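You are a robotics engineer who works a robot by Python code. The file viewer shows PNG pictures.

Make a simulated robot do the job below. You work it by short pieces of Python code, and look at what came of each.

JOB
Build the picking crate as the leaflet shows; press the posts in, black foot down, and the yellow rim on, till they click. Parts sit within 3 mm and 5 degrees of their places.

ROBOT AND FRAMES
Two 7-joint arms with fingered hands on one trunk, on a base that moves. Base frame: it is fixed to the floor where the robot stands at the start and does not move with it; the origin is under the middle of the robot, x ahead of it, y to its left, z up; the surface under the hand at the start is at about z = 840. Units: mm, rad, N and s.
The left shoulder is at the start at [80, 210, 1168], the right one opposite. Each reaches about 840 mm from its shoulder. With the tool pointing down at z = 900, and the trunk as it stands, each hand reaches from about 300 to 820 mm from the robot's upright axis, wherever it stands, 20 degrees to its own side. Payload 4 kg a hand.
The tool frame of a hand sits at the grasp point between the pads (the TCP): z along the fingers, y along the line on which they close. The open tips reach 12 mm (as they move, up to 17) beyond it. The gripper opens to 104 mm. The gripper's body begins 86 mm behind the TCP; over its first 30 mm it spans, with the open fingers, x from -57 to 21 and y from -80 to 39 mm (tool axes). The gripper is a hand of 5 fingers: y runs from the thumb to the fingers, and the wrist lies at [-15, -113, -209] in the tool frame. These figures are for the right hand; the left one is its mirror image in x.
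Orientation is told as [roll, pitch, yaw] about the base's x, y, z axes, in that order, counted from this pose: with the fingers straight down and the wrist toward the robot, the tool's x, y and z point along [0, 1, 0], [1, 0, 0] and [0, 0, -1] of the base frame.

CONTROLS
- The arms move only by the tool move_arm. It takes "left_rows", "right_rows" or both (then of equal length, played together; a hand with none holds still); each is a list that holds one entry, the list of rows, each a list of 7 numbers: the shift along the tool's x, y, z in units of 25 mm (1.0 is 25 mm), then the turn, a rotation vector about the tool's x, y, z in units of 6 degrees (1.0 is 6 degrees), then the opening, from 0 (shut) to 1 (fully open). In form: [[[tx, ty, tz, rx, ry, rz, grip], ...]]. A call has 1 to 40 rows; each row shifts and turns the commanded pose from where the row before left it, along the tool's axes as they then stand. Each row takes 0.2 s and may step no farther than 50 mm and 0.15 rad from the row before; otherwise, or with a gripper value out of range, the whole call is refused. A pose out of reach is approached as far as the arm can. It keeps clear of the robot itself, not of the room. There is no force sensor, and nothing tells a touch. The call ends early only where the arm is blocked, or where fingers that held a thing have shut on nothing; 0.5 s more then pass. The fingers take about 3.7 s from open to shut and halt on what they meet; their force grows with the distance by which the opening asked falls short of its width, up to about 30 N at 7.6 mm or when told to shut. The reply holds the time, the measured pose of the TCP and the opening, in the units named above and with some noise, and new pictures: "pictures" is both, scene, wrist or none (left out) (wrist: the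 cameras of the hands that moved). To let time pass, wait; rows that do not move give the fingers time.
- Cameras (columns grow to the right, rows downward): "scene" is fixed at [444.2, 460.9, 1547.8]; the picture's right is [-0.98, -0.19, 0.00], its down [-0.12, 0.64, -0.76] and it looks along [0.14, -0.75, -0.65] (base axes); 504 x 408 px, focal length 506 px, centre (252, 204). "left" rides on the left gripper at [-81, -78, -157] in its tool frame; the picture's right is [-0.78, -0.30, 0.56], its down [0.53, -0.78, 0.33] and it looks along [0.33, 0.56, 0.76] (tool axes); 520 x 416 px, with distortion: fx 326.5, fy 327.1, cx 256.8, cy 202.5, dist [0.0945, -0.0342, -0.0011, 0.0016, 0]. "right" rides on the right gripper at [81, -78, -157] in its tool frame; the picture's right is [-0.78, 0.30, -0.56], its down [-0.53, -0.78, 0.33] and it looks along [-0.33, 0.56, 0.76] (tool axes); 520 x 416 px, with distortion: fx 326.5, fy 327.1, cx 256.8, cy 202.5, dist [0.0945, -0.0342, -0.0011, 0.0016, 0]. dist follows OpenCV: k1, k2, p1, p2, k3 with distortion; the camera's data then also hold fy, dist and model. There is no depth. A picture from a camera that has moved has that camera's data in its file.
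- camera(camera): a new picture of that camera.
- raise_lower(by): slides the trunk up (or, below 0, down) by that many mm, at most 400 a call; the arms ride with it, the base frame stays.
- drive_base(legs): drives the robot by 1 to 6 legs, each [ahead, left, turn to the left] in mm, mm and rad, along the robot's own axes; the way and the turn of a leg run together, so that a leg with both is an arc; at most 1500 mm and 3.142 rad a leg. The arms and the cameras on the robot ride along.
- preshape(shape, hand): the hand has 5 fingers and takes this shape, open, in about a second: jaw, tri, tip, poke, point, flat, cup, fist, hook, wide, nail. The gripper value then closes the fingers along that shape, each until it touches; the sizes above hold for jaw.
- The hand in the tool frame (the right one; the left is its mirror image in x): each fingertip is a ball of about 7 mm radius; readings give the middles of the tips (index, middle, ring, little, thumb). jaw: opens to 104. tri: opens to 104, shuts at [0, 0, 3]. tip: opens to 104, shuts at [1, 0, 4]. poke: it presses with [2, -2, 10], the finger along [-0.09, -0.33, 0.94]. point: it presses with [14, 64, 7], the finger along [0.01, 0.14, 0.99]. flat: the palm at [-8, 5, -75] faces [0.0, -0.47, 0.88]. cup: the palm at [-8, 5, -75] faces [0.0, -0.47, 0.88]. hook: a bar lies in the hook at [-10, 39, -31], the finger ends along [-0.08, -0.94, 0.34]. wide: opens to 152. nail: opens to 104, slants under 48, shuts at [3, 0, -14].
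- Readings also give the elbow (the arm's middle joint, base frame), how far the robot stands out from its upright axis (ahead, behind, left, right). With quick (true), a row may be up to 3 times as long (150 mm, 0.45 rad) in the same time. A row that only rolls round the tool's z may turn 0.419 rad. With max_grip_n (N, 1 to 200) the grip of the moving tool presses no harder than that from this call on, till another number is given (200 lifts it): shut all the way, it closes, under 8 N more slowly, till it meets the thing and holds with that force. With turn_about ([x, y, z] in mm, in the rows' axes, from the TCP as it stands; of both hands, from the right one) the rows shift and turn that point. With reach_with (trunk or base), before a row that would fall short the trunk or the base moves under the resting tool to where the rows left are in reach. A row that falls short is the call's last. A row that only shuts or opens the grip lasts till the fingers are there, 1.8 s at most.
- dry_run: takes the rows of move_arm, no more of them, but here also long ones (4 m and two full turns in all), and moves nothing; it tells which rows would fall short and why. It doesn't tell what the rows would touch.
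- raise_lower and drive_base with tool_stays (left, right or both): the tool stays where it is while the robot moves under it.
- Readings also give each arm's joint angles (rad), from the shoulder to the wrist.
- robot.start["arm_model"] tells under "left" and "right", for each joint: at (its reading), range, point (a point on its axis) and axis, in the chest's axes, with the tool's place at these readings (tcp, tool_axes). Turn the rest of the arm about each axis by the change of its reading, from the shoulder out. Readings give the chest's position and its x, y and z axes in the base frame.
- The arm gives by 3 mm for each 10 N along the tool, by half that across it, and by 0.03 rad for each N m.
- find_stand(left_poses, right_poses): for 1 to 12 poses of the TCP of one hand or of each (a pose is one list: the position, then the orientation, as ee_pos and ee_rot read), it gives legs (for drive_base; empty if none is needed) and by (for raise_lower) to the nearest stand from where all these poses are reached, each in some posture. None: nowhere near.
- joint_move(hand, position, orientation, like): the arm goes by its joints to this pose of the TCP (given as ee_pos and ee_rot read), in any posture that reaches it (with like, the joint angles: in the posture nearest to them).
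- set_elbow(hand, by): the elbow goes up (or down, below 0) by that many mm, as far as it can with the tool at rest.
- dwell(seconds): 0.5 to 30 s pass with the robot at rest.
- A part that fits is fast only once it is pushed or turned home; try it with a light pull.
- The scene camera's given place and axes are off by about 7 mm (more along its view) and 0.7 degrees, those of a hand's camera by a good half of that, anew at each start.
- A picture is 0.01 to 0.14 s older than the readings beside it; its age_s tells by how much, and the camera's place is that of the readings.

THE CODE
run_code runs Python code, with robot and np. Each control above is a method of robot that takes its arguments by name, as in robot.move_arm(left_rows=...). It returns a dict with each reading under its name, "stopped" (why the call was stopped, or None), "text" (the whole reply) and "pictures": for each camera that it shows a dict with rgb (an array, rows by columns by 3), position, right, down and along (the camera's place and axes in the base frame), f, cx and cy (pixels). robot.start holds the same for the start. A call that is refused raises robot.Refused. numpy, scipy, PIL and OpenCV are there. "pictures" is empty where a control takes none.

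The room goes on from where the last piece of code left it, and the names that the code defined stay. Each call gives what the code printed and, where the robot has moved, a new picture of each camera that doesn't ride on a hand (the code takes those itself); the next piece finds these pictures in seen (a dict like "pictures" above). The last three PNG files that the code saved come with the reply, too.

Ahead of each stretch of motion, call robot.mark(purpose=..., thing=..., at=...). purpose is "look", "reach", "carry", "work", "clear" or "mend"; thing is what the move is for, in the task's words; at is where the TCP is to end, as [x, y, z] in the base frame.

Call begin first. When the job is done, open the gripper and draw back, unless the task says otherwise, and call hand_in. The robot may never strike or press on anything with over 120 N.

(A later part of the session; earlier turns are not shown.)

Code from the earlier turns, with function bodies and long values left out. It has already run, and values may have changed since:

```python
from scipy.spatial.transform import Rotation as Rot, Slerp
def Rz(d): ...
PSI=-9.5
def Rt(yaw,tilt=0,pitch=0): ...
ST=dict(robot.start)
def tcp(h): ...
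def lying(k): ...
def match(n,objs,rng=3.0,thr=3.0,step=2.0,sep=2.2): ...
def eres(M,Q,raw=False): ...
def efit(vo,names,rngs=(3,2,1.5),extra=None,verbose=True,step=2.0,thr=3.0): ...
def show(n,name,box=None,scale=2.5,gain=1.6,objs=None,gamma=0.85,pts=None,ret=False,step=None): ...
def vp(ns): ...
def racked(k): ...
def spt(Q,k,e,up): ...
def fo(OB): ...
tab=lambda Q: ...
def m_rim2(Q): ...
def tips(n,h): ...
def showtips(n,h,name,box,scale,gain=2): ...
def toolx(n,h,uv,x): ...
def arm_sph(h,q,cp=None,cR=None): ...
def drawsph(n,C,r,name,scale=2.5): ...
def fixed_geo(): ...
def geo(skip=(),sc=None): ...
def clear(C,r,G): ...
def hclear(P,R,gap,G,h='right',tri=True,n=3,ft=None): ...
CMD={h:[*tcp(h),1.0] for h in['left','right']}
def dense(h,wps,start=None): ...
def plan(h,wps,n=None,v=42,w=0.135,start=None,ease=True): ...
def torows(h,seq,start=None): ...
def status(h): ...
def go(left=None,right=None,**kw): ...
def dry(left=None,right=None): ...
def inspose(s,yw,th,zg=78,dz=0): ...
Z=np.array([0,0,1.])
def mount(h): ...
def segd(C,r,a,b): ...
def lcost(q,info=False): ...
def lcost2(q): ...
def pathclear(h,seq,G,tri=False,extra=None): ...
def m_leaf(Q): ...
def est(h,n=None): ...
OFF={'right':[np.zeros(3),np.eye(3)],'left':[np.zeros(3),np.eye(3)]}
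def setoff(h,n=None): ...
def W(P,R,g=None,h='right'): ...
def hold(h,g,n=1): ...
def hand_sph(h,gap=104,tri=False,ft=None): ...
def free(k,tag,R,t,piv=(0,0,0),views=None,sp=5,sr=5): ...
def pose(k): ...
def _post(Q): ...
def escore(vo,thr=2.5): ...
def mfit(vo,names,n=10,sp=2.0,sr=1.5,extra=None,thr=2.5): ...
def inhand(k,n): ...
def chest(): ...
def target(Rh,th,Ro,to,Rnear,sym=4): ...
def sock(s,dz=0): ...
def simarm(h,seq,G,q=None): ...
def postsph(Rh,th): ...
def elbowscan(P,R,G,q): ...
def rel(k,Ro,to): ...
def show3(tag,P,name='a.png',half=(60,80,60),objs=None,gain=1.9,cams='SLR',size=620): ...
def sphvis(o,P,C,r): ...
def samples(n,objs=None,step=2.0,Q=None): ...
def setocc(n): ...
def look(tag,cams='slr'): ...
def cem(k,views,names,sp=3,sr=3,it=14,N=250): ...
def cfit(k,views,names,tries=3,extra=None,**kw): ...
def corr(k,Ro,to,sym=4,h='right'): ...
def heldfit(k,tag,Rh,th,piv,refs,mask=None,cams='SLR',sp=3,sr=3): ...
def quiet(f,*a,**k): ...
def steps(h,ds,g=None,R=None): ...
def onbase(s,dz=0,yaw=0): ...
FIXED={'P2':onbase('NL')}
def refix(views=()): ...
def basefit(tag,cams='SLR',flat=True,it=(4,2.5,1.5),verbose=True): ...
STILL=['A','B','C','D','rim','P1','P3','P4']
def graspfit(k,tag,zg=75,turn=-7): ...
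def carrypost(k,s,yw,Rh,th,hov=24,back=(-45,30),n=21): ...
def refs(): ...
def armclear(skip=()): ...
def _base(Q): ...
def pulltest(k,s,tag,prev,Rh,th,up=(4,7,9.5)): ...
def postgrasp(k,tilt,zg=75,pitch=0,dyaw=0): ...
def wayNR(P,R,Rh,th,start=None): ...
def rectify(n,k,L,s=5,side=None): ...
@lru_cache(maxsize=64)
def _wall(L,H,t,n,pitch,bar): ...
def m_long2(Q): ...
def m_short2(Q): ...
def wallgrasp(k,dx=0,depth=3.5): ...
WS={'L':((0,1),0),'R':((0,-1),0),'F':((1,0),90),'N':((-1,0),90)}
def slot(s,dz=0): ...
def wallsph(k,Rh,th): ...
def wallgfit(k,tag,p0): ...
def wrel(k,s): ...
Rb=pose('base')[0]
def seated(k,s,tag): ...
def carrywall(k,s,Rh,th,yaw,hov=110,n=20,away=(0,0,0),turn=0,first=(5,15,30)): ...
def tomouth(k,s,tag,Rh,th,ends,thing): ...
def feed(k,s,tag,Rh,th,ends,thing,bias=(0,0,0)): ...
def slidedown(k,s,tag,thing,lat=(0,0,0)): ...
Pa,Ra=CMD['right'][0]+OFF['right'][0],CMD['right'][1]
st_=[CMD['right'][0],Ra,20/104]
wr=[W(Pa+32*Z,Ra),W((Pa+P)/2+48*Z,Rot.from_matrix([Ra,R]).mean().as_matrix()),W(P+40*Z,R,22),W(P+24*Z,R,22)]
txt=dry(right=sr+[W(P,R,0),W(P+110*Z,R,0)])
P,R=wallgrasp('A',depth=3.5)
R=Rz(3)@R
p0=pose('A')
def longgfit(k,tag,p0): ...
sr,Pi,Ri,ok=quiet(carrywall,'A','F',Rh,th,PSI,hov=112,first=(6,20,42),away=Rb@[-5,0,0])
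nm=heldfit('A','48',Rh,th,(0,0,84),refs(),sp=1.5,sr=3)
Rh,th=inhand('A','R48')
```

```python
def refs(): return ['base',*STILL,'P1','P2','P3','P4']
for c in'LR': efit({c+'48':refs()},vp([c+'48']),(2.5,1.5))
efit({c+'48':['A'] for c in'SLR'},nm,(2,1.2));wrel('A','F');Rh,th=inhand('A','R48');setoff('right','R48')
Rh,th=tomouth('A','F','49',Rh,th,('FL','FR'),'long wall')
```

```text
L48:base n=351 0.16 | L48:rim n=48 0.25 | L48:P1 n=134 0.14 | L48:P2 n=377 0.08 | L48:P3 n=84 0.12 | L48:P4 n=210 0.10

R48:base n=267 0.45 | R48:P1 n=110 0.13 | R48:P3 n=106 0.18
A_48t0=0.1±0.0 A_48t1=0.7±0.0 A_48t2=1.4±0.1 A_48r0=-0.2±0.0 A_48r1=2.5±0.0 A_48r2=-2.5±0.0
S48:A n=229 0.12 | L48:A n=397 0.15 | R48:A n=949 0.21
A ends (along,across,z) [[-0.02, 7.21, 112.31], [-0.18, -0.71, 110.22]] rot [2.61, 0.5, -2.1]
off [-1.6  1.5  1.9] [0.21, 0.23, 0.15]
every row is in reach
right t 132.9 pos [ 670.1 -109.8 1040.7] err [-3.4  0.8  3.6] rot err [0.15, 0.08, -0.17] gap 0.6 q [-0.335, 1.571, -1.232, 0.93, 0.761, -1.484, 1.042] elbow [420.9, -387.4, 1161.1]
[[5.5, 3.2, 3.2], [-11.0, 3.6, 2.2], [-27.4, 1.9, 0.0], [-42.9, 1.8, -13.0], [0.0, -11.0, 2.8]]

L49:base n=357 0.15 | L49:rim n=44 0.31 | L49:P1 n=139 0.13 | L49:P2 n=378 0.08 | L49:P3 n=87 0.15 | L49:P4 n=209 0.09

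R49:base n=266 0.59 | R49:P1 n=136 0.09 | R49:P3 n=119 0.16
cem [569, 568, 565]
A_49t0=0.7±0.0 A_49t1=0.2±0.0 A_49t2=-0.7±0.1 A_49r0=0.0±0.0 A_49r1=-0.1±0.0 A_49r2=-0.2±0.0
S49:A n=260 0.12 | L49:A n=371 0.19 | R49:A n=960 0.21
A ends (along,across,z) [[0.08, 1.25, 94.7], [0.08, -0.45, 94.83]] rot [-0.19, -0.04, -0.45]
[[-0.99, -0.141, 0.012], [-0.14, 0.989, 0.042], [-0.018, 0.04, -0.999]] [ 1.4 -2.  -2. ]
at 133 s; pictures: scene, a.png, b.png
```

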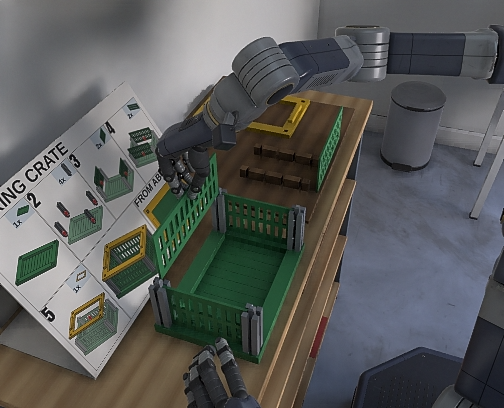

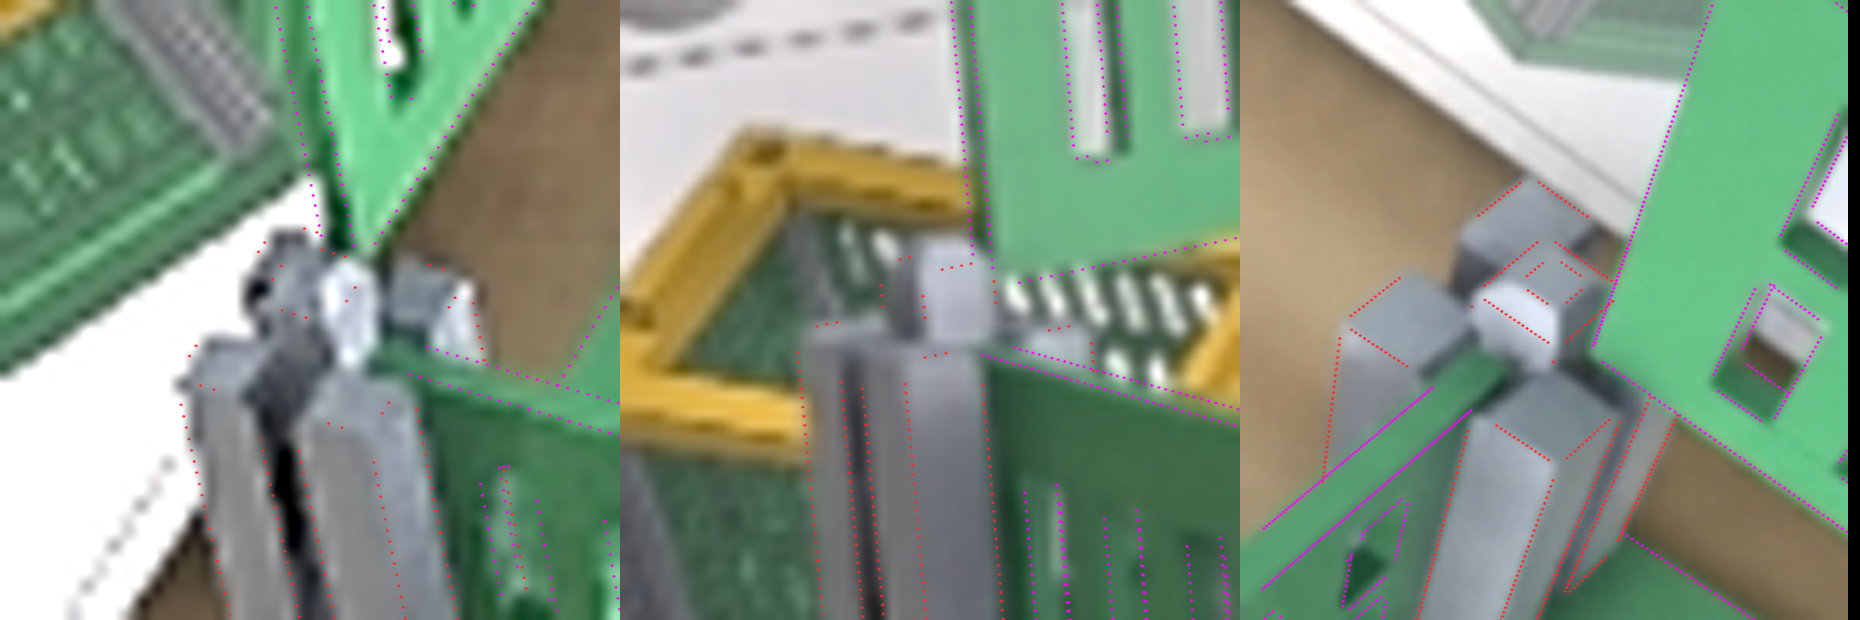

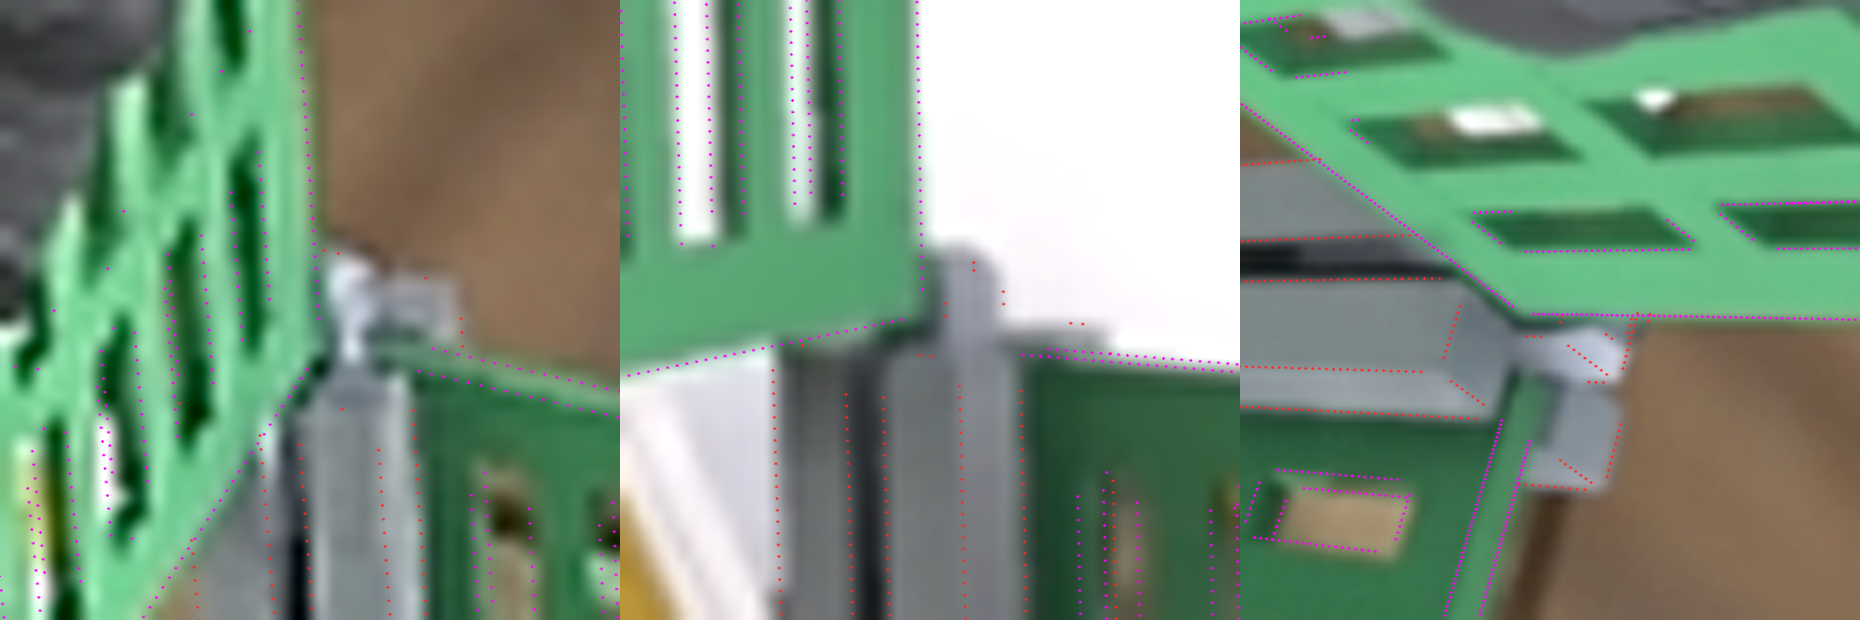

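```python
Rh,th=feed('A','F','50',Rh,th,('FL','FR'),'long wall')
```

```text
right t 134.5 pos [ 672.3 -108.2 1024.1] err [-1.9  2.5  1.3] rot err [0.16, -0.05, -0.05] gap 0.6 q [-0.328, 1.543, -1.237, 0.939, 0.747, -1.461, 1.044] elbow [424.2, -390.4, 1150.5]
[[5.5, 3.2, 3.2], [-11.0, 3.6, 2.2], [-27.4, 1.9, 0.0], [-42.9, 1.8, -13.0], [0.0, -11.0, 2.8]]
A_50t0=-0.6±0.0 A_50t1=-1.0±0.0 A_50t2=0.6±0.1 A_50r0=-0.0±0.0 A_50r1=-0.0±0.0 A_50r2=-0.1±0.0
S50:A n=240 0.11 | L50:A n=331 0.18 | R50:A n=920 0.20
A ends (along,across,z) [[-0.11, -0.75, 79.85], [-0.11, -0.66, 79.87]] rot [-0.2, -0.01, 0.02]
[[-0.99, -0.142, 0.012], [-0.142, 0.989, 0.042], [-0.018, 0.04, -0.999]] [ 0.5 -2.5 -2.9] [595.  -95.9 857.3]
at 134 s; pictures: scene, a.png, b.png
```

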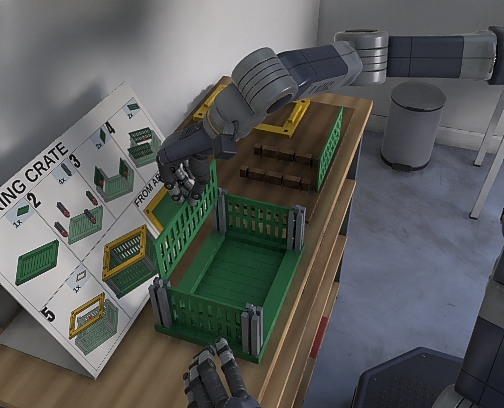

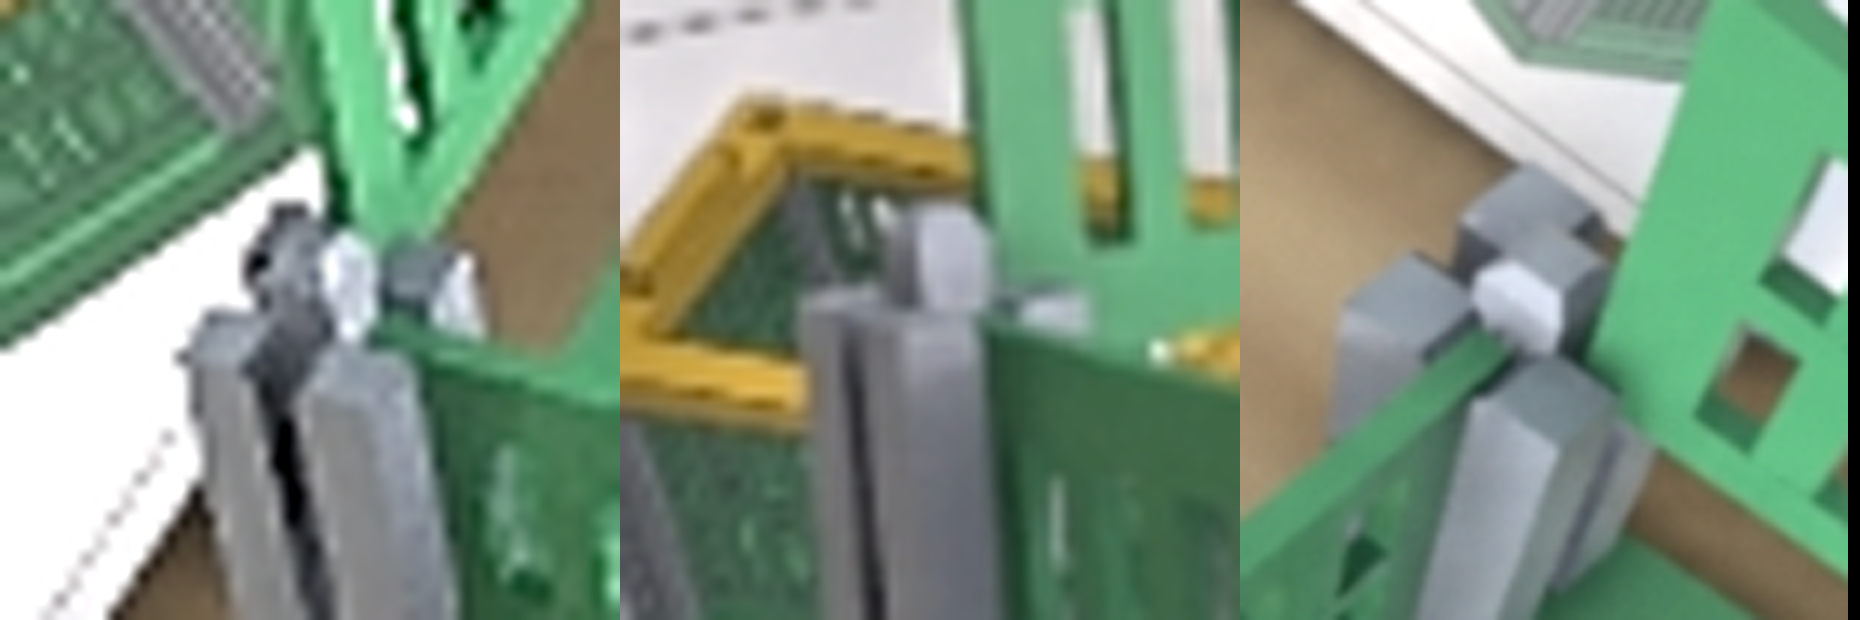

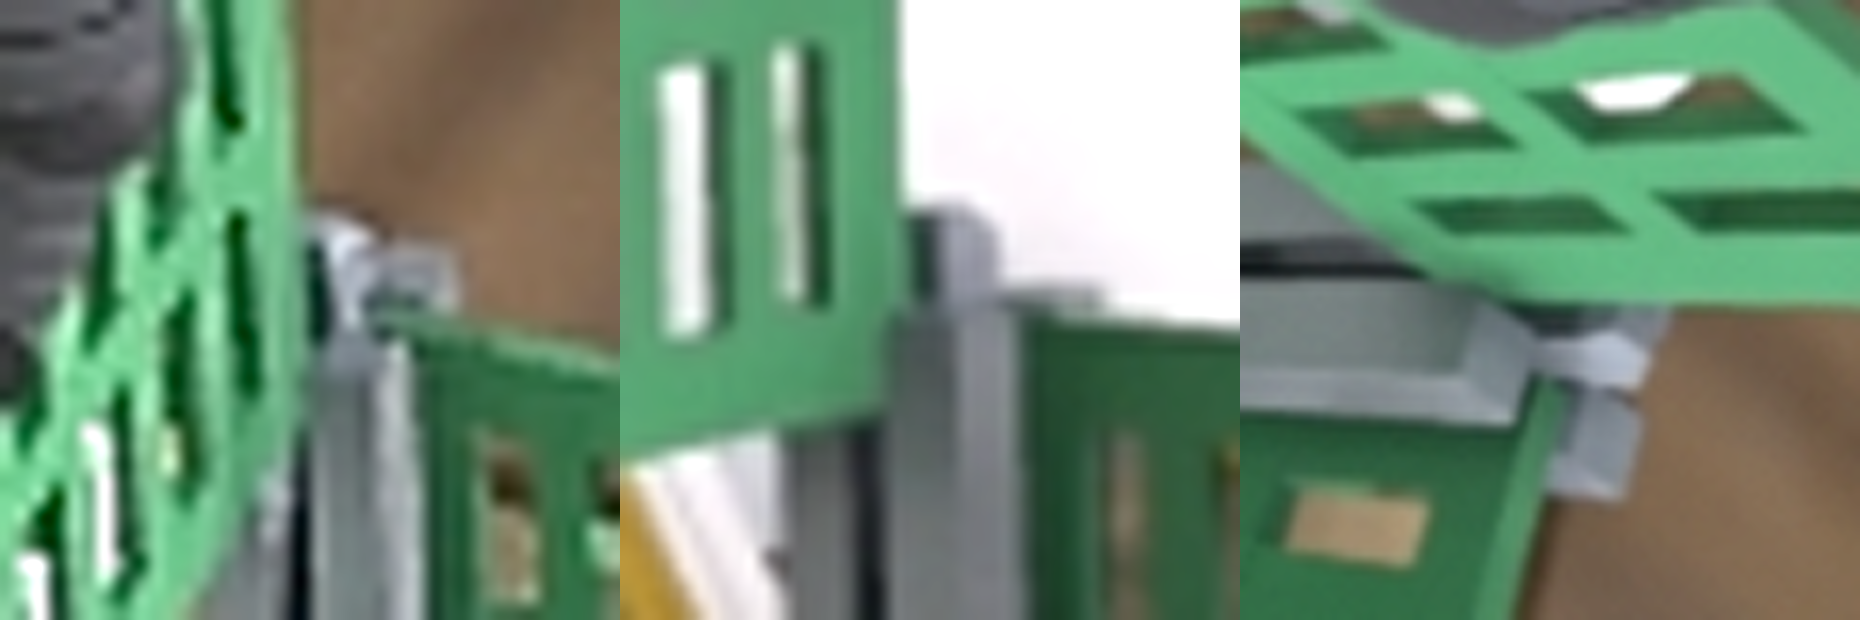

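```python
z=slidedown('A','F','51','long wall',Rb@[-0.3,0,0])
P,R=wallgrasp('B',depth=4);R=Rz(4)@R
Pa,Ra=CMD['right'][0]+OFF['right'][0],CMD['right'][1];st_=[CMD['right'][0],Ra,20/104]
wr=[W(Pa+40*Z,Ra),W(Pa+(P-Pa)*.25+65*Z,Ra),W(Pa+(P-Pa)*.85+65*Z,R,22),W(P+42*Z,R,22),W(P+24*Z,R,22)]
sr=plan('right',wr,14,start=st_);Ph=slot('N',88)[1];Rn_=Rt(-1,0,2.5)
print(len(sr),dry(right=sr+[W(P,R,0),W(P+42*Z,R,0),W(P+106*Z+[25,0,0],R,0),W(P+136*Z+[40,60,0],R,0),W(Ph+130*Z,Rn_,0),W(Ph-2*Z,Rn_,0)]),pathclear('right',sr,geo())[:4],simarm('right',sr+[W(P,R,0)],geo()))
```

```text
right t 136.5 pos [ 671.2 -108.6  944.1] err [-2.7  2.   1.9] rot err [0.04, -0.17, -0.05] gap 0.5 q [-0.312, 1.398, -1.311, 0.96, 0.667, -1.346, 1.124] elbow [418.0, -392.9, 1111.3]
[[5.5, 3.2, 3.2], [-11.0, 3.6, 2.2], [-27.4, 1.9, 0.0], [-42.9, 1.8, -13.0], [0.0, -11.0, 2.8]]
A_51t0=0.1±0.0 A_51t1=0.6±0.0 A_51t2=-0.4±0.1 A_51r0=-0.0±0.1 A_51r1=-0.4±0.0 A_51r2=0.0±0.0
S51:A n=118 0.10 | L51:A n=116 0.18 | R51:A n=853 0.17
A ends (along,across,z) [[0.67, -0.45, -0.5], [0.67, -0.3, -0.32]] rot [-0.43, -0.05, 0.04]
[595.1 -95.9 857.3]
14 every row is in reach [('A', (7, 0, 69)), ('B', (13, 13, 69)), ('P1', (39, 3, 36)), ('C', (47, 4, 69))] ((129, 'B', 0, 6), array([ 1.2,  1.3, -1.6,  2.2,  0.9, -1.3,  0.8]), array([ 148.2, -701.5, 1083.5]))
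at 136 s; pictures: scene, a.png
```

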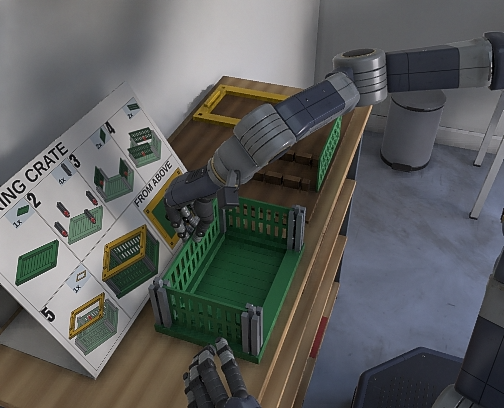

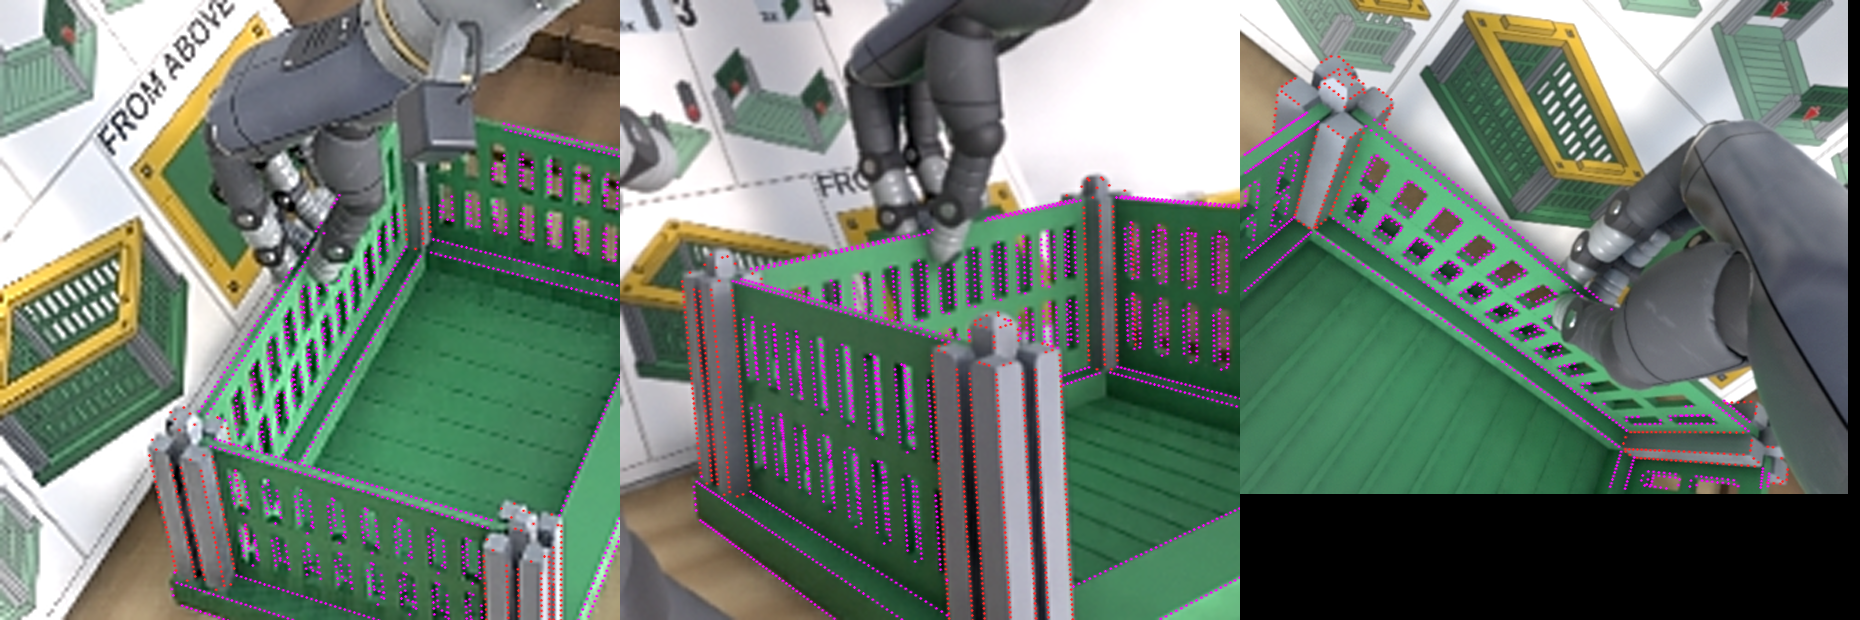

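```python
FIXED['A']=onbase(WS['F'][0],0,WS['F'][1]);refix()
robot.mark(purpose='clear',thing='long wall',at=Pa.tolist())
go(right=hold('right',20))
robot.mark(purpose='reach',thing='long wall',at=(P+24*Z).tolist())
go(right=sr);print(ST['right_fingertips']);look('52');basefit('52');print(pose('base')[1]);setoff('right','R52');print(armclear())
show('R52','a.png',scale=2)
```

```text
right t 137.8 pos [ 671.2 -108.3  944.2] err [-2.7  2.3  2. ] rot err [0.27, -0.17, 0.01] gap 19.0 q [-0.312, 1.398, -1.311, 0.96, 0.667, -1.346, 1.124] elbow [418.0, -392.9, 1111.3]
right t 140.9 pos [ 462.6 -480.5  958.5] err [-2.2  0.5  1.7] rot err [0.23, -0.18, 0.13] gap 21.8 q [1.183, 1.105, -1.325, 2.218, 0.85, -1.553, 0.721] elbow [162.4, -682.1, 1032.2]
[[6.4, 17.6, 4.2], [-11.4, 18.5, 3.7], [-27.1, 18.1, 1.6], [-43.0, 20.2, -11.2], [0.8, -18.2, 2.7]]
base_52t0=0.0±0.1 base_52t1=0.1±0.1 base_52r2=0.0±0.0
S52:base n=236 0.22 | S52:rim n=289 0.13 | S52:P1 n=39 0.12 | S52:P2 n=72 0.15 | S52:P3 n=95 0.14 | S52:P4 n=57 0.14 | S52:A n=128 0.14 | S52:C n=89 0.29 | S52:D n=176 0.17 | L52:base n=361 0.21 | L52:rim n=48 0.27 | L52:P1 n=102 0.14 | L52:P2 n=380 0.12 | L52:P3 n=90 0.13 | L52:P4 n=212 0.11 | L52:A n=127 0.31 | L52:C n=167 0.53 | L52:D n=133 0.22 | R52:rim n=137 0.12 | R52:B n=728 0.19
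[595.1 -95.8 857.3]
off [-2.   0.6  1.5] [0.24, -0.13, 0.12]
[('B', (201, 15)), ('table', (224, 6)), ('board', (246, 6))]
at 141 s; pictures: scene, a.png
```

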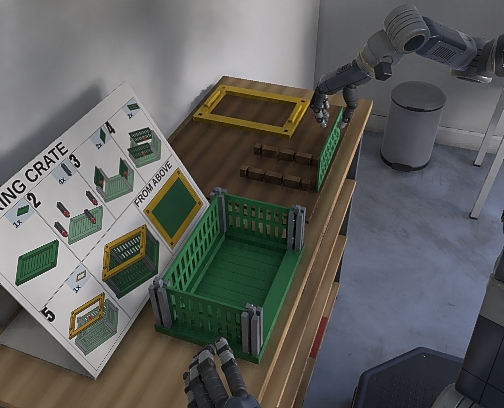

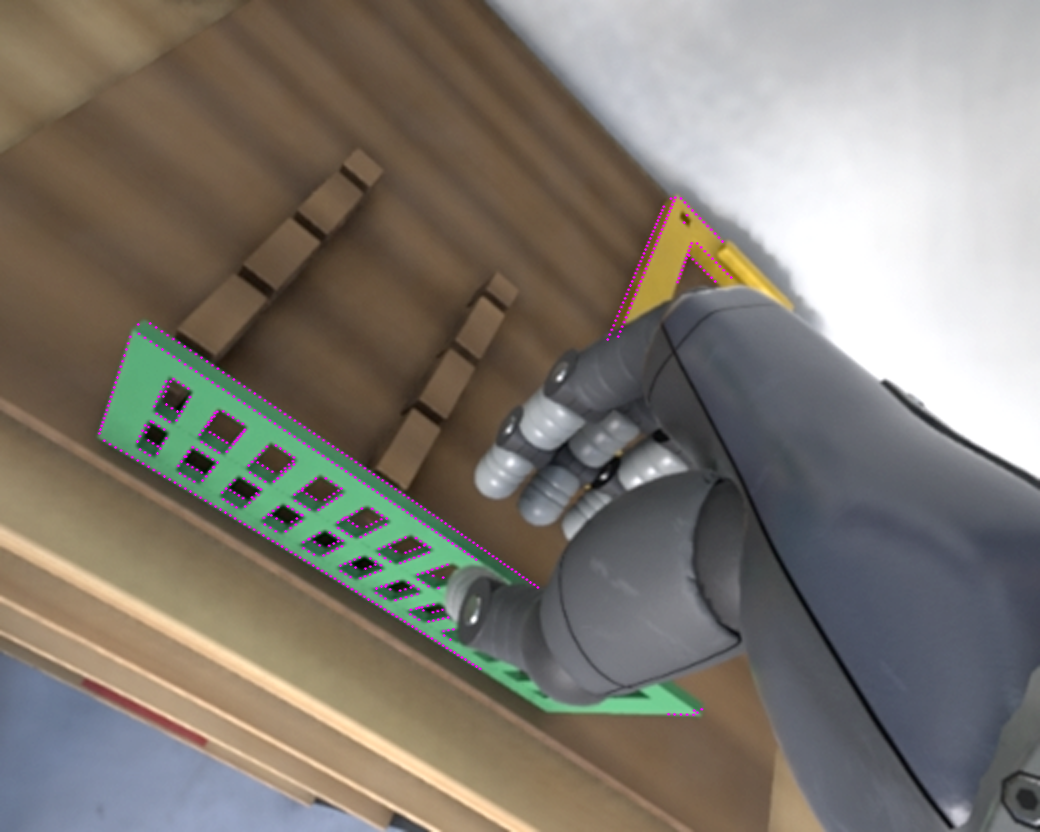

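```python
P,R=wallgrasp('B',depth=4.2);R=Rz(4)@R;p0=pose('B')
sr=plan('right',[W(P,R,18)],v=13);sr+=[(sr[-1][0],sr[-1][1],0.0)]
robot.mark(purpose='reach',thing='long wall',at=P.tolist())
r=go(right=sr,max_grip_n=10);print(ST['right_fingertips'])
look('53');STILL.remove('B')
Rh,th=longgfit('B','53',p0);show('R53','a.png',scale=2)
sr,Pi,Ri,ok=carrywall('B','N',Rh,th,PSI,hov=112,first=(6,20,42),away=Rb@[25,0,0])
print('left hand gap',(lambda A,B:(np.linalg.norm(A[0][:,None]-B[0][None],axis=2)-A[1][:,None]-B[1][None]).min())((lambda C,r:(C@tcp('left')[1].T+tcp('left')[0],r))(*hand_sph('left')),(lambda C,r:(C@Ri.T+Pi,r))(*hand_sph('right',10))))
```

```text
right t 143.3 pos [ 463.6 -479.3  933.7] err [-1.6  0.8  0.7] rot err [0.18, -0.07, 0.04] gap 0.0 q [1.213, 1.063, -1.415, 2.206, 0.78, -1.503, 0.714] elbow [153.0, -676.6, 1019.9]
[[7.3, 7.4, 4.9], [-11.1, 5.4, 2.6], [-28.6, 3.3, 0.2], [-41.7, 2.6, -11.0], [1.5, -8.4, 3.1]]
cem [319, 319, 319]
B_53t0=0.0±0.0 B_53t1=0.8±0.1 B_53r0=1.3±0.1 B_53r1=4.6±0.0 B_53r2=-1.7±0.0
R53:B n=997 0.24 | S53:B n=28 0.12
[[0.989, 0.149, -0.018], [0.15, -0.985, 0.08], [-0.006, -0.082, -0.997]] [ 0.5  0.3 -4.6]
off [-1.9  0.8  0.8] [0.17, -0.03, -0.01]
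20 every row is in reach [-1.  -4.6 -0.5]
[('P4', (11, 17, 70)), ('P2', (12, 17, 126)), ('C', (22, 17, 70)), ('D', (22, 17, 126)), ('rack', (24, 0, 126))]
((171, 'P4', 20, 15), array([-0.3,  1.6, -1.7,  1.5,  0.9, -1.5,  1.7]), array([ 422.5, -391.6, 1178.1])) [('P4', (57, 58)), ('C', (67, 58)), ('base', (74, 69))]
left hand gap 164.8874661536777
at 143 s; pictures: scene, a.png
```

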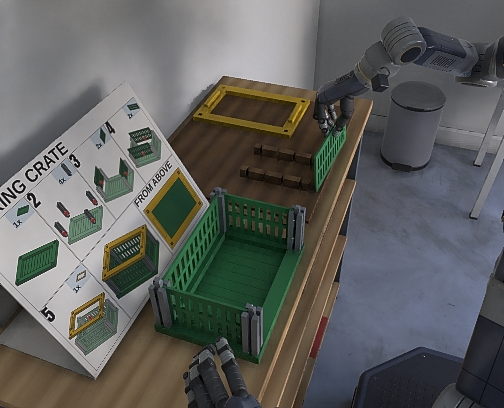

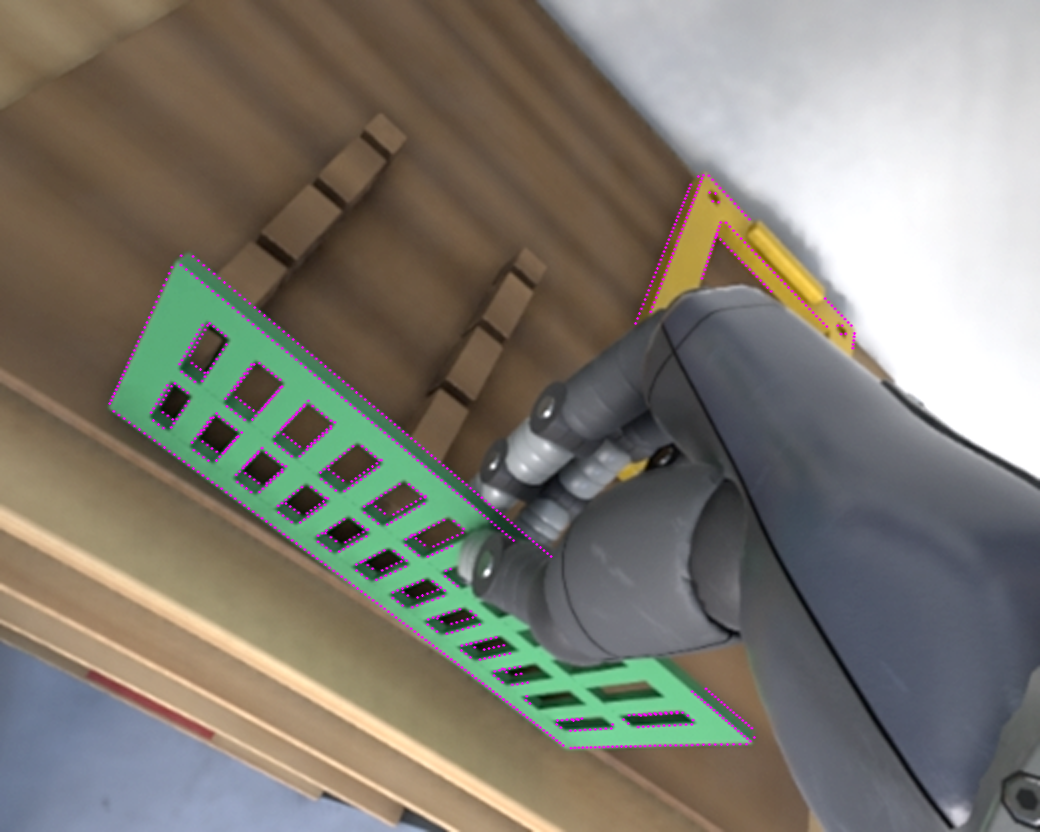

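```python
assert ok
robot.mark(purpose='carry',thing='long wall',at=(Pi+112*Z).tolist())
go(right=sr);print(ST['right_fingertips'])
look('54');nm=heldfit('B','54',Rh,th,(0,0,84),refs(),sp=1.5,sr=2.5);wrel('B','N');Rh,th=inhand('B','R54');setoff('right','R54');print(Rh.round(3).tolist(),th+Rh@[0,0,90])
show3('54',slot('N',130)[1],half=(150,160,165))
```

```text
right t 147.8 pos [ 521.   -82.2 1055.8] err [-1.9  3.1  1.9] rot err [0.07, -0.01, -0.05] gap 0.0 q [-0.326, 1.747, -1.452, 1.429, 0.993, -1.723, 1.503] elbow [421.8, -388.0, 1217.0]
[[7.5, 6.5, 5.2], [-9.7, 5.3, 3.3], [-28.2, 3.8, 0.4], [-41.7, 2.6, -11.0], [0.0, -9.1, 2.6]]

L54:base n=339 0.14 | L54:rim n=38 0.31 | L54:P1 n=73 0.15 | L54:P2 n=378 0.09 | L54:P3 n=89 0.14 | L54:P4 n=207 0.10

R54:base n=411 0.31 | R54:P1 n=1 0.14 | R54:P2 n=138 0.14 | R54:P3 n=50 0.13 | R54:P4 n=194 0.11
cem [560, 560, 560]
B_54t0=-0.7±0.0 B_54t1=-0.6±0.0 B_54t2=-1.1±0.0 B_54r0=0.4±0.0 B_54r1=-2.8±0.0 B_54r2=3.0±0.0
S54:B n=81 0.19 | L54:B n=775 0.15 | R54:B n=831 0.18
B ends (along,across,z) [[2.63, -8.14, 110.97], [2.31, 3.3, 113.49]] rot [-2.61, -0.73, 3.01]
off [-2.3  2.9  2. ] [0.11, 0.04, -0.04]
[[0.995, 0.097, -0.026], [0.098, -0.995, 0.032], [-0.023, -0.035, -0.999]] [-0.1 -0.8 -3.6]
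at 148 s; pictures: scene, a.png
```

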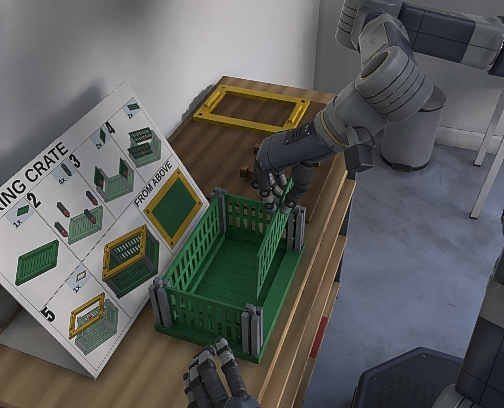

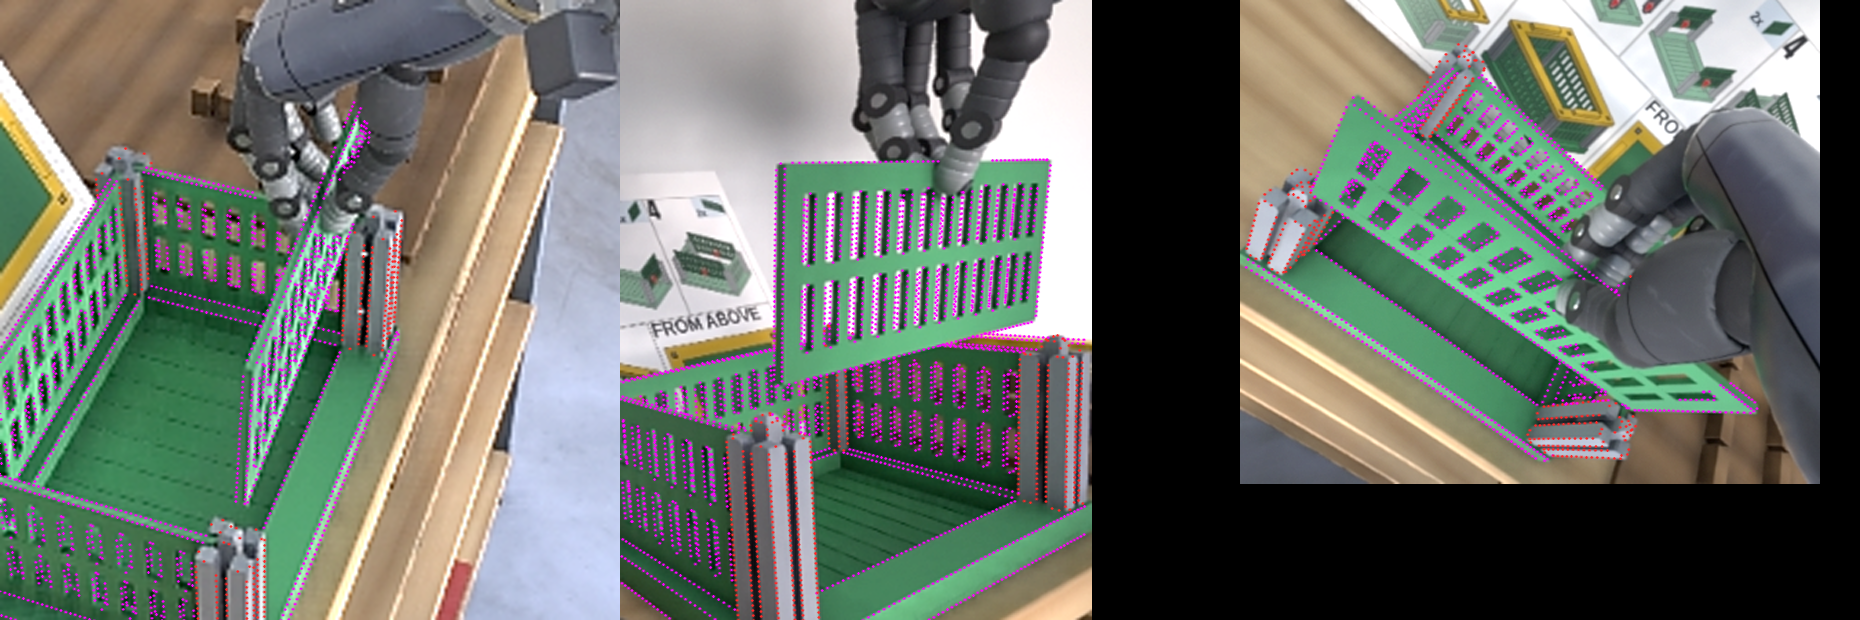

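```python
Rh,th=tomouth('B','N','55',Rh,th,('NL','NR'),'long wall')
```

```text
every row is in reach
right t 149.0 pos [ 521.8  -86.3 1039.4] err [-2.4  0.5  3.4] rot err [-0.11, -0.16, 0.24] gap 0.0 q [-0.34, 1.712, -1.461, 1.389, 0.998, -1.737, 1.52] elbow [418.3, -385.5, 1206.2]
[[7.5, 6.5, 5.2], [-9.7, 5.3, 3.3], [-28.2, 3.8, 0.4], [-41.7, 2.6, -11.0], [0.0, -9.1, 2.6]]

L55:base n=346 0.15 | L55:rim n=11 0.19 | L55:P1 n=50 0.19 | L55:P2 n=378 0.09 | L55:P3 n=89 0.14 | L55:P4 n=207 0.11

R55:base n=504 0.39 | R55:P2 n=134 0.15 | R55:P3 n=64 0.14 | R55:P4 n=168 0.08
cem [580, 580, 579]
B_55t0=0.7±0.0 B_55t1=1.0±0.0 B_55t2=-0.4±0.1 B_55r0=0.0±0.0 B_55r1=-0.0±0.0 B_55r2=-0.3±0.0
S55:B n=120 0.17 | L55:B n=797 0.18 | R55:B n=867 0.18
B ends (along,across,z) [[-0.79, -1.28, 95.11], [-0.79, -1.33, 94.73]] rot [-0.24, 0.1, -0.01]
[[0.994, 0.102, -0.027], [0.103, -0.994, 0.032], [-0.024, -0.035, -0.999]] [ 0.9 -0.1 -3.1]
at 149 s; pictures: scene, a.png, b.png
```

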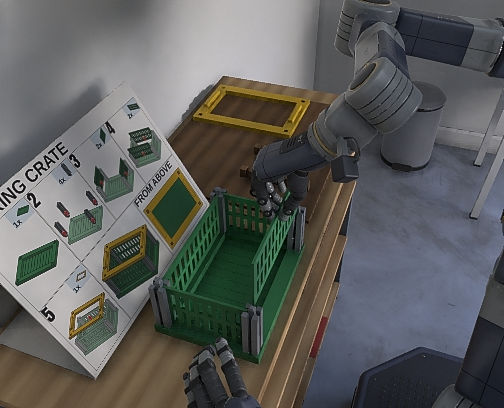

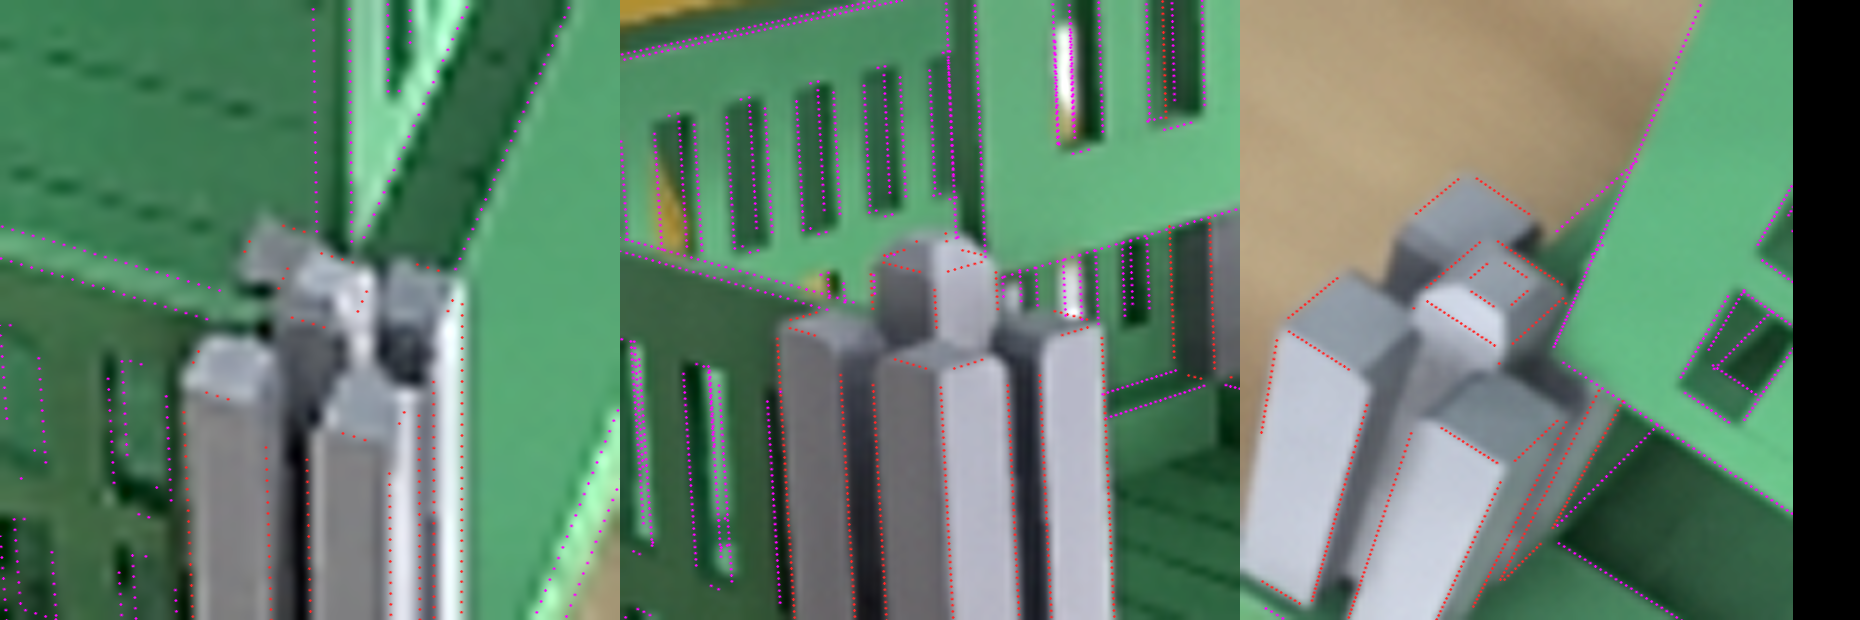

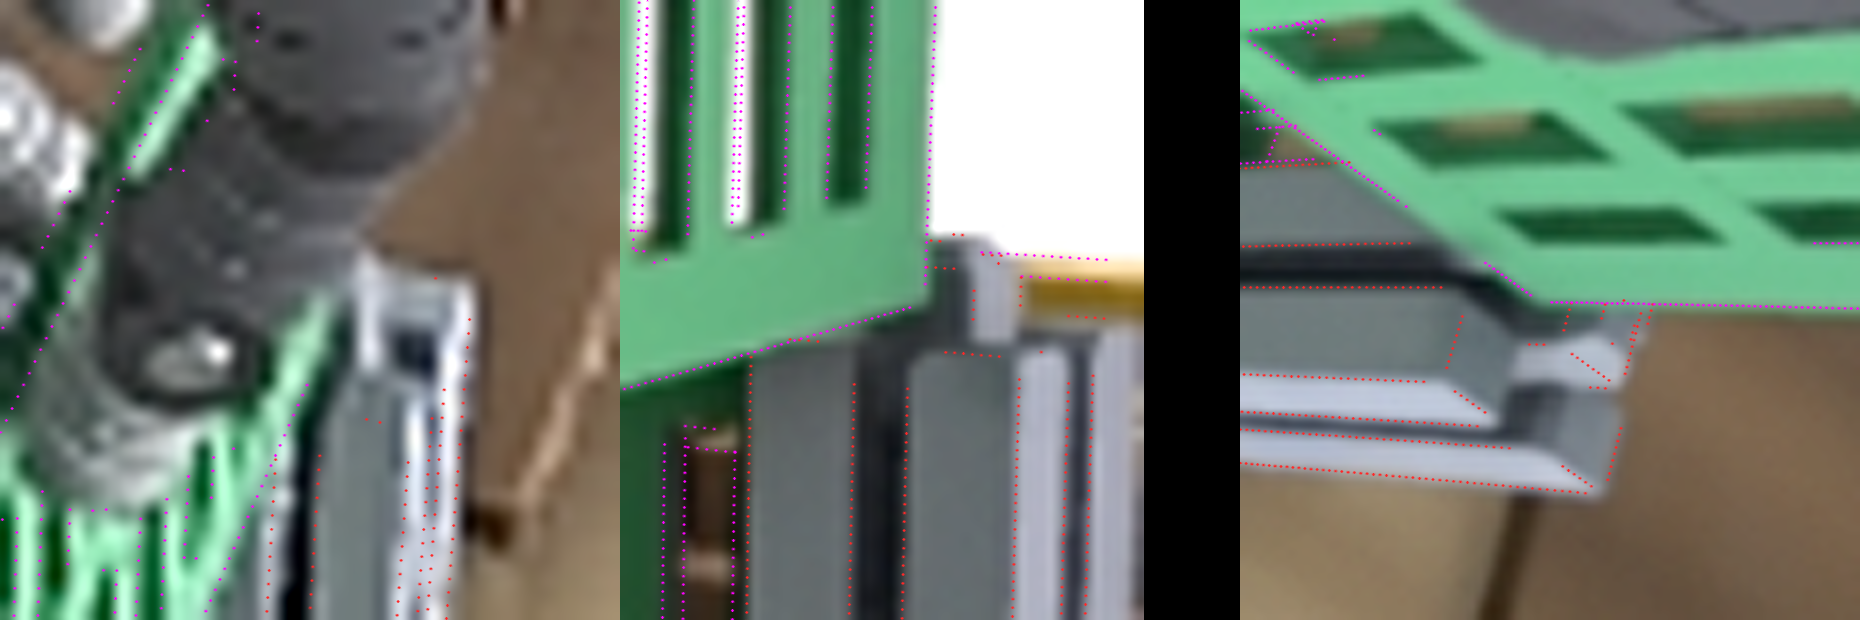

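```python
wrel('B','N')
show3('55',slot('N',60)[1],half=(140,140,110))
```

```text
B ends (along,across,z) [[-0.79, -1.28, 95.11], [-0.79, -1.33, 94.73]] rot [-0.24, 0.1, -0.01]
at 149 s; pictures: a.png
```

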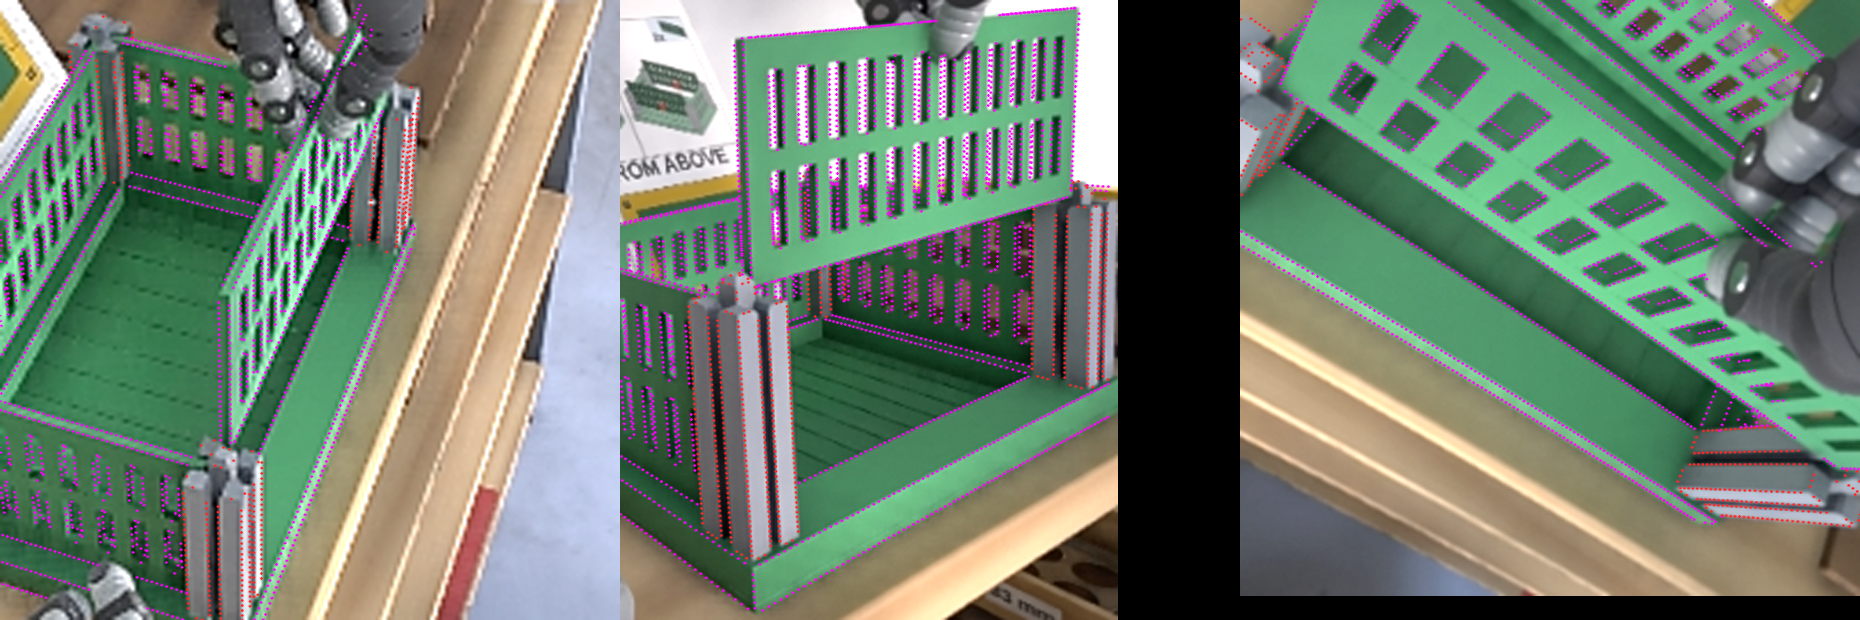

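```python
print(ST['right_fingertips'], th+Rh@[0,0,90])
Rh,th=feed('B','N','56',Rh,th,('NL','NR'),'long wall')
```

```text
[[7.5, 6.5, 5.2], [-9.7, 5.3, 3.3], [-28.2, 3.8, 0.4], [-41.7, 2.6, -11.0], [0.0, -9.1, 2.6]] [ 0.9 -0.1 -3.1]
right t 150.5 pos [ 522.6  -84.5 1025.2] err [-0.8  1.5  3.6] rot err [0.19, 0.17, 0.12] gap 0.0 q [-0.337, 1.681, -1.47, 1.4, 0.983, -1.721, 1.534] elbow [422.5, -386.0, 1198.2]
[[7.5, 6.5, 5.2], [-9.7, 5.3, 3.3], [-28.2, 3.8, 0.4], [-41.7, 2.6, -11.0], [0.0, -9.1, 2.6]]
B_56t0=-1.0±0.0 B_56t1=-0.6±0.0 B_56t2=-0.2±0.1 B_56r0=-0.0±0.0 B_56r1=-0.5±0.0 B_56r2=0.0±0.0
S56:B n=121 0.14 | L56:B n=747 0.16 | R56:B n=850 0.18
B ends (along,across,z) [[0.25, 0.37, 79.8], [0.25, 0.27, 80.74]] rot [-0.11, -0.25, -0.03]
[[0.994, 0.101, -0.028], [0.102, -0.995, 0.023], [-0.025, -0.026, -0.999]] [ 0.3 -1.2 -2.9] [595.1 -95.8 857.3]
at 150 s; pictures: scene, a.png, b.png
```

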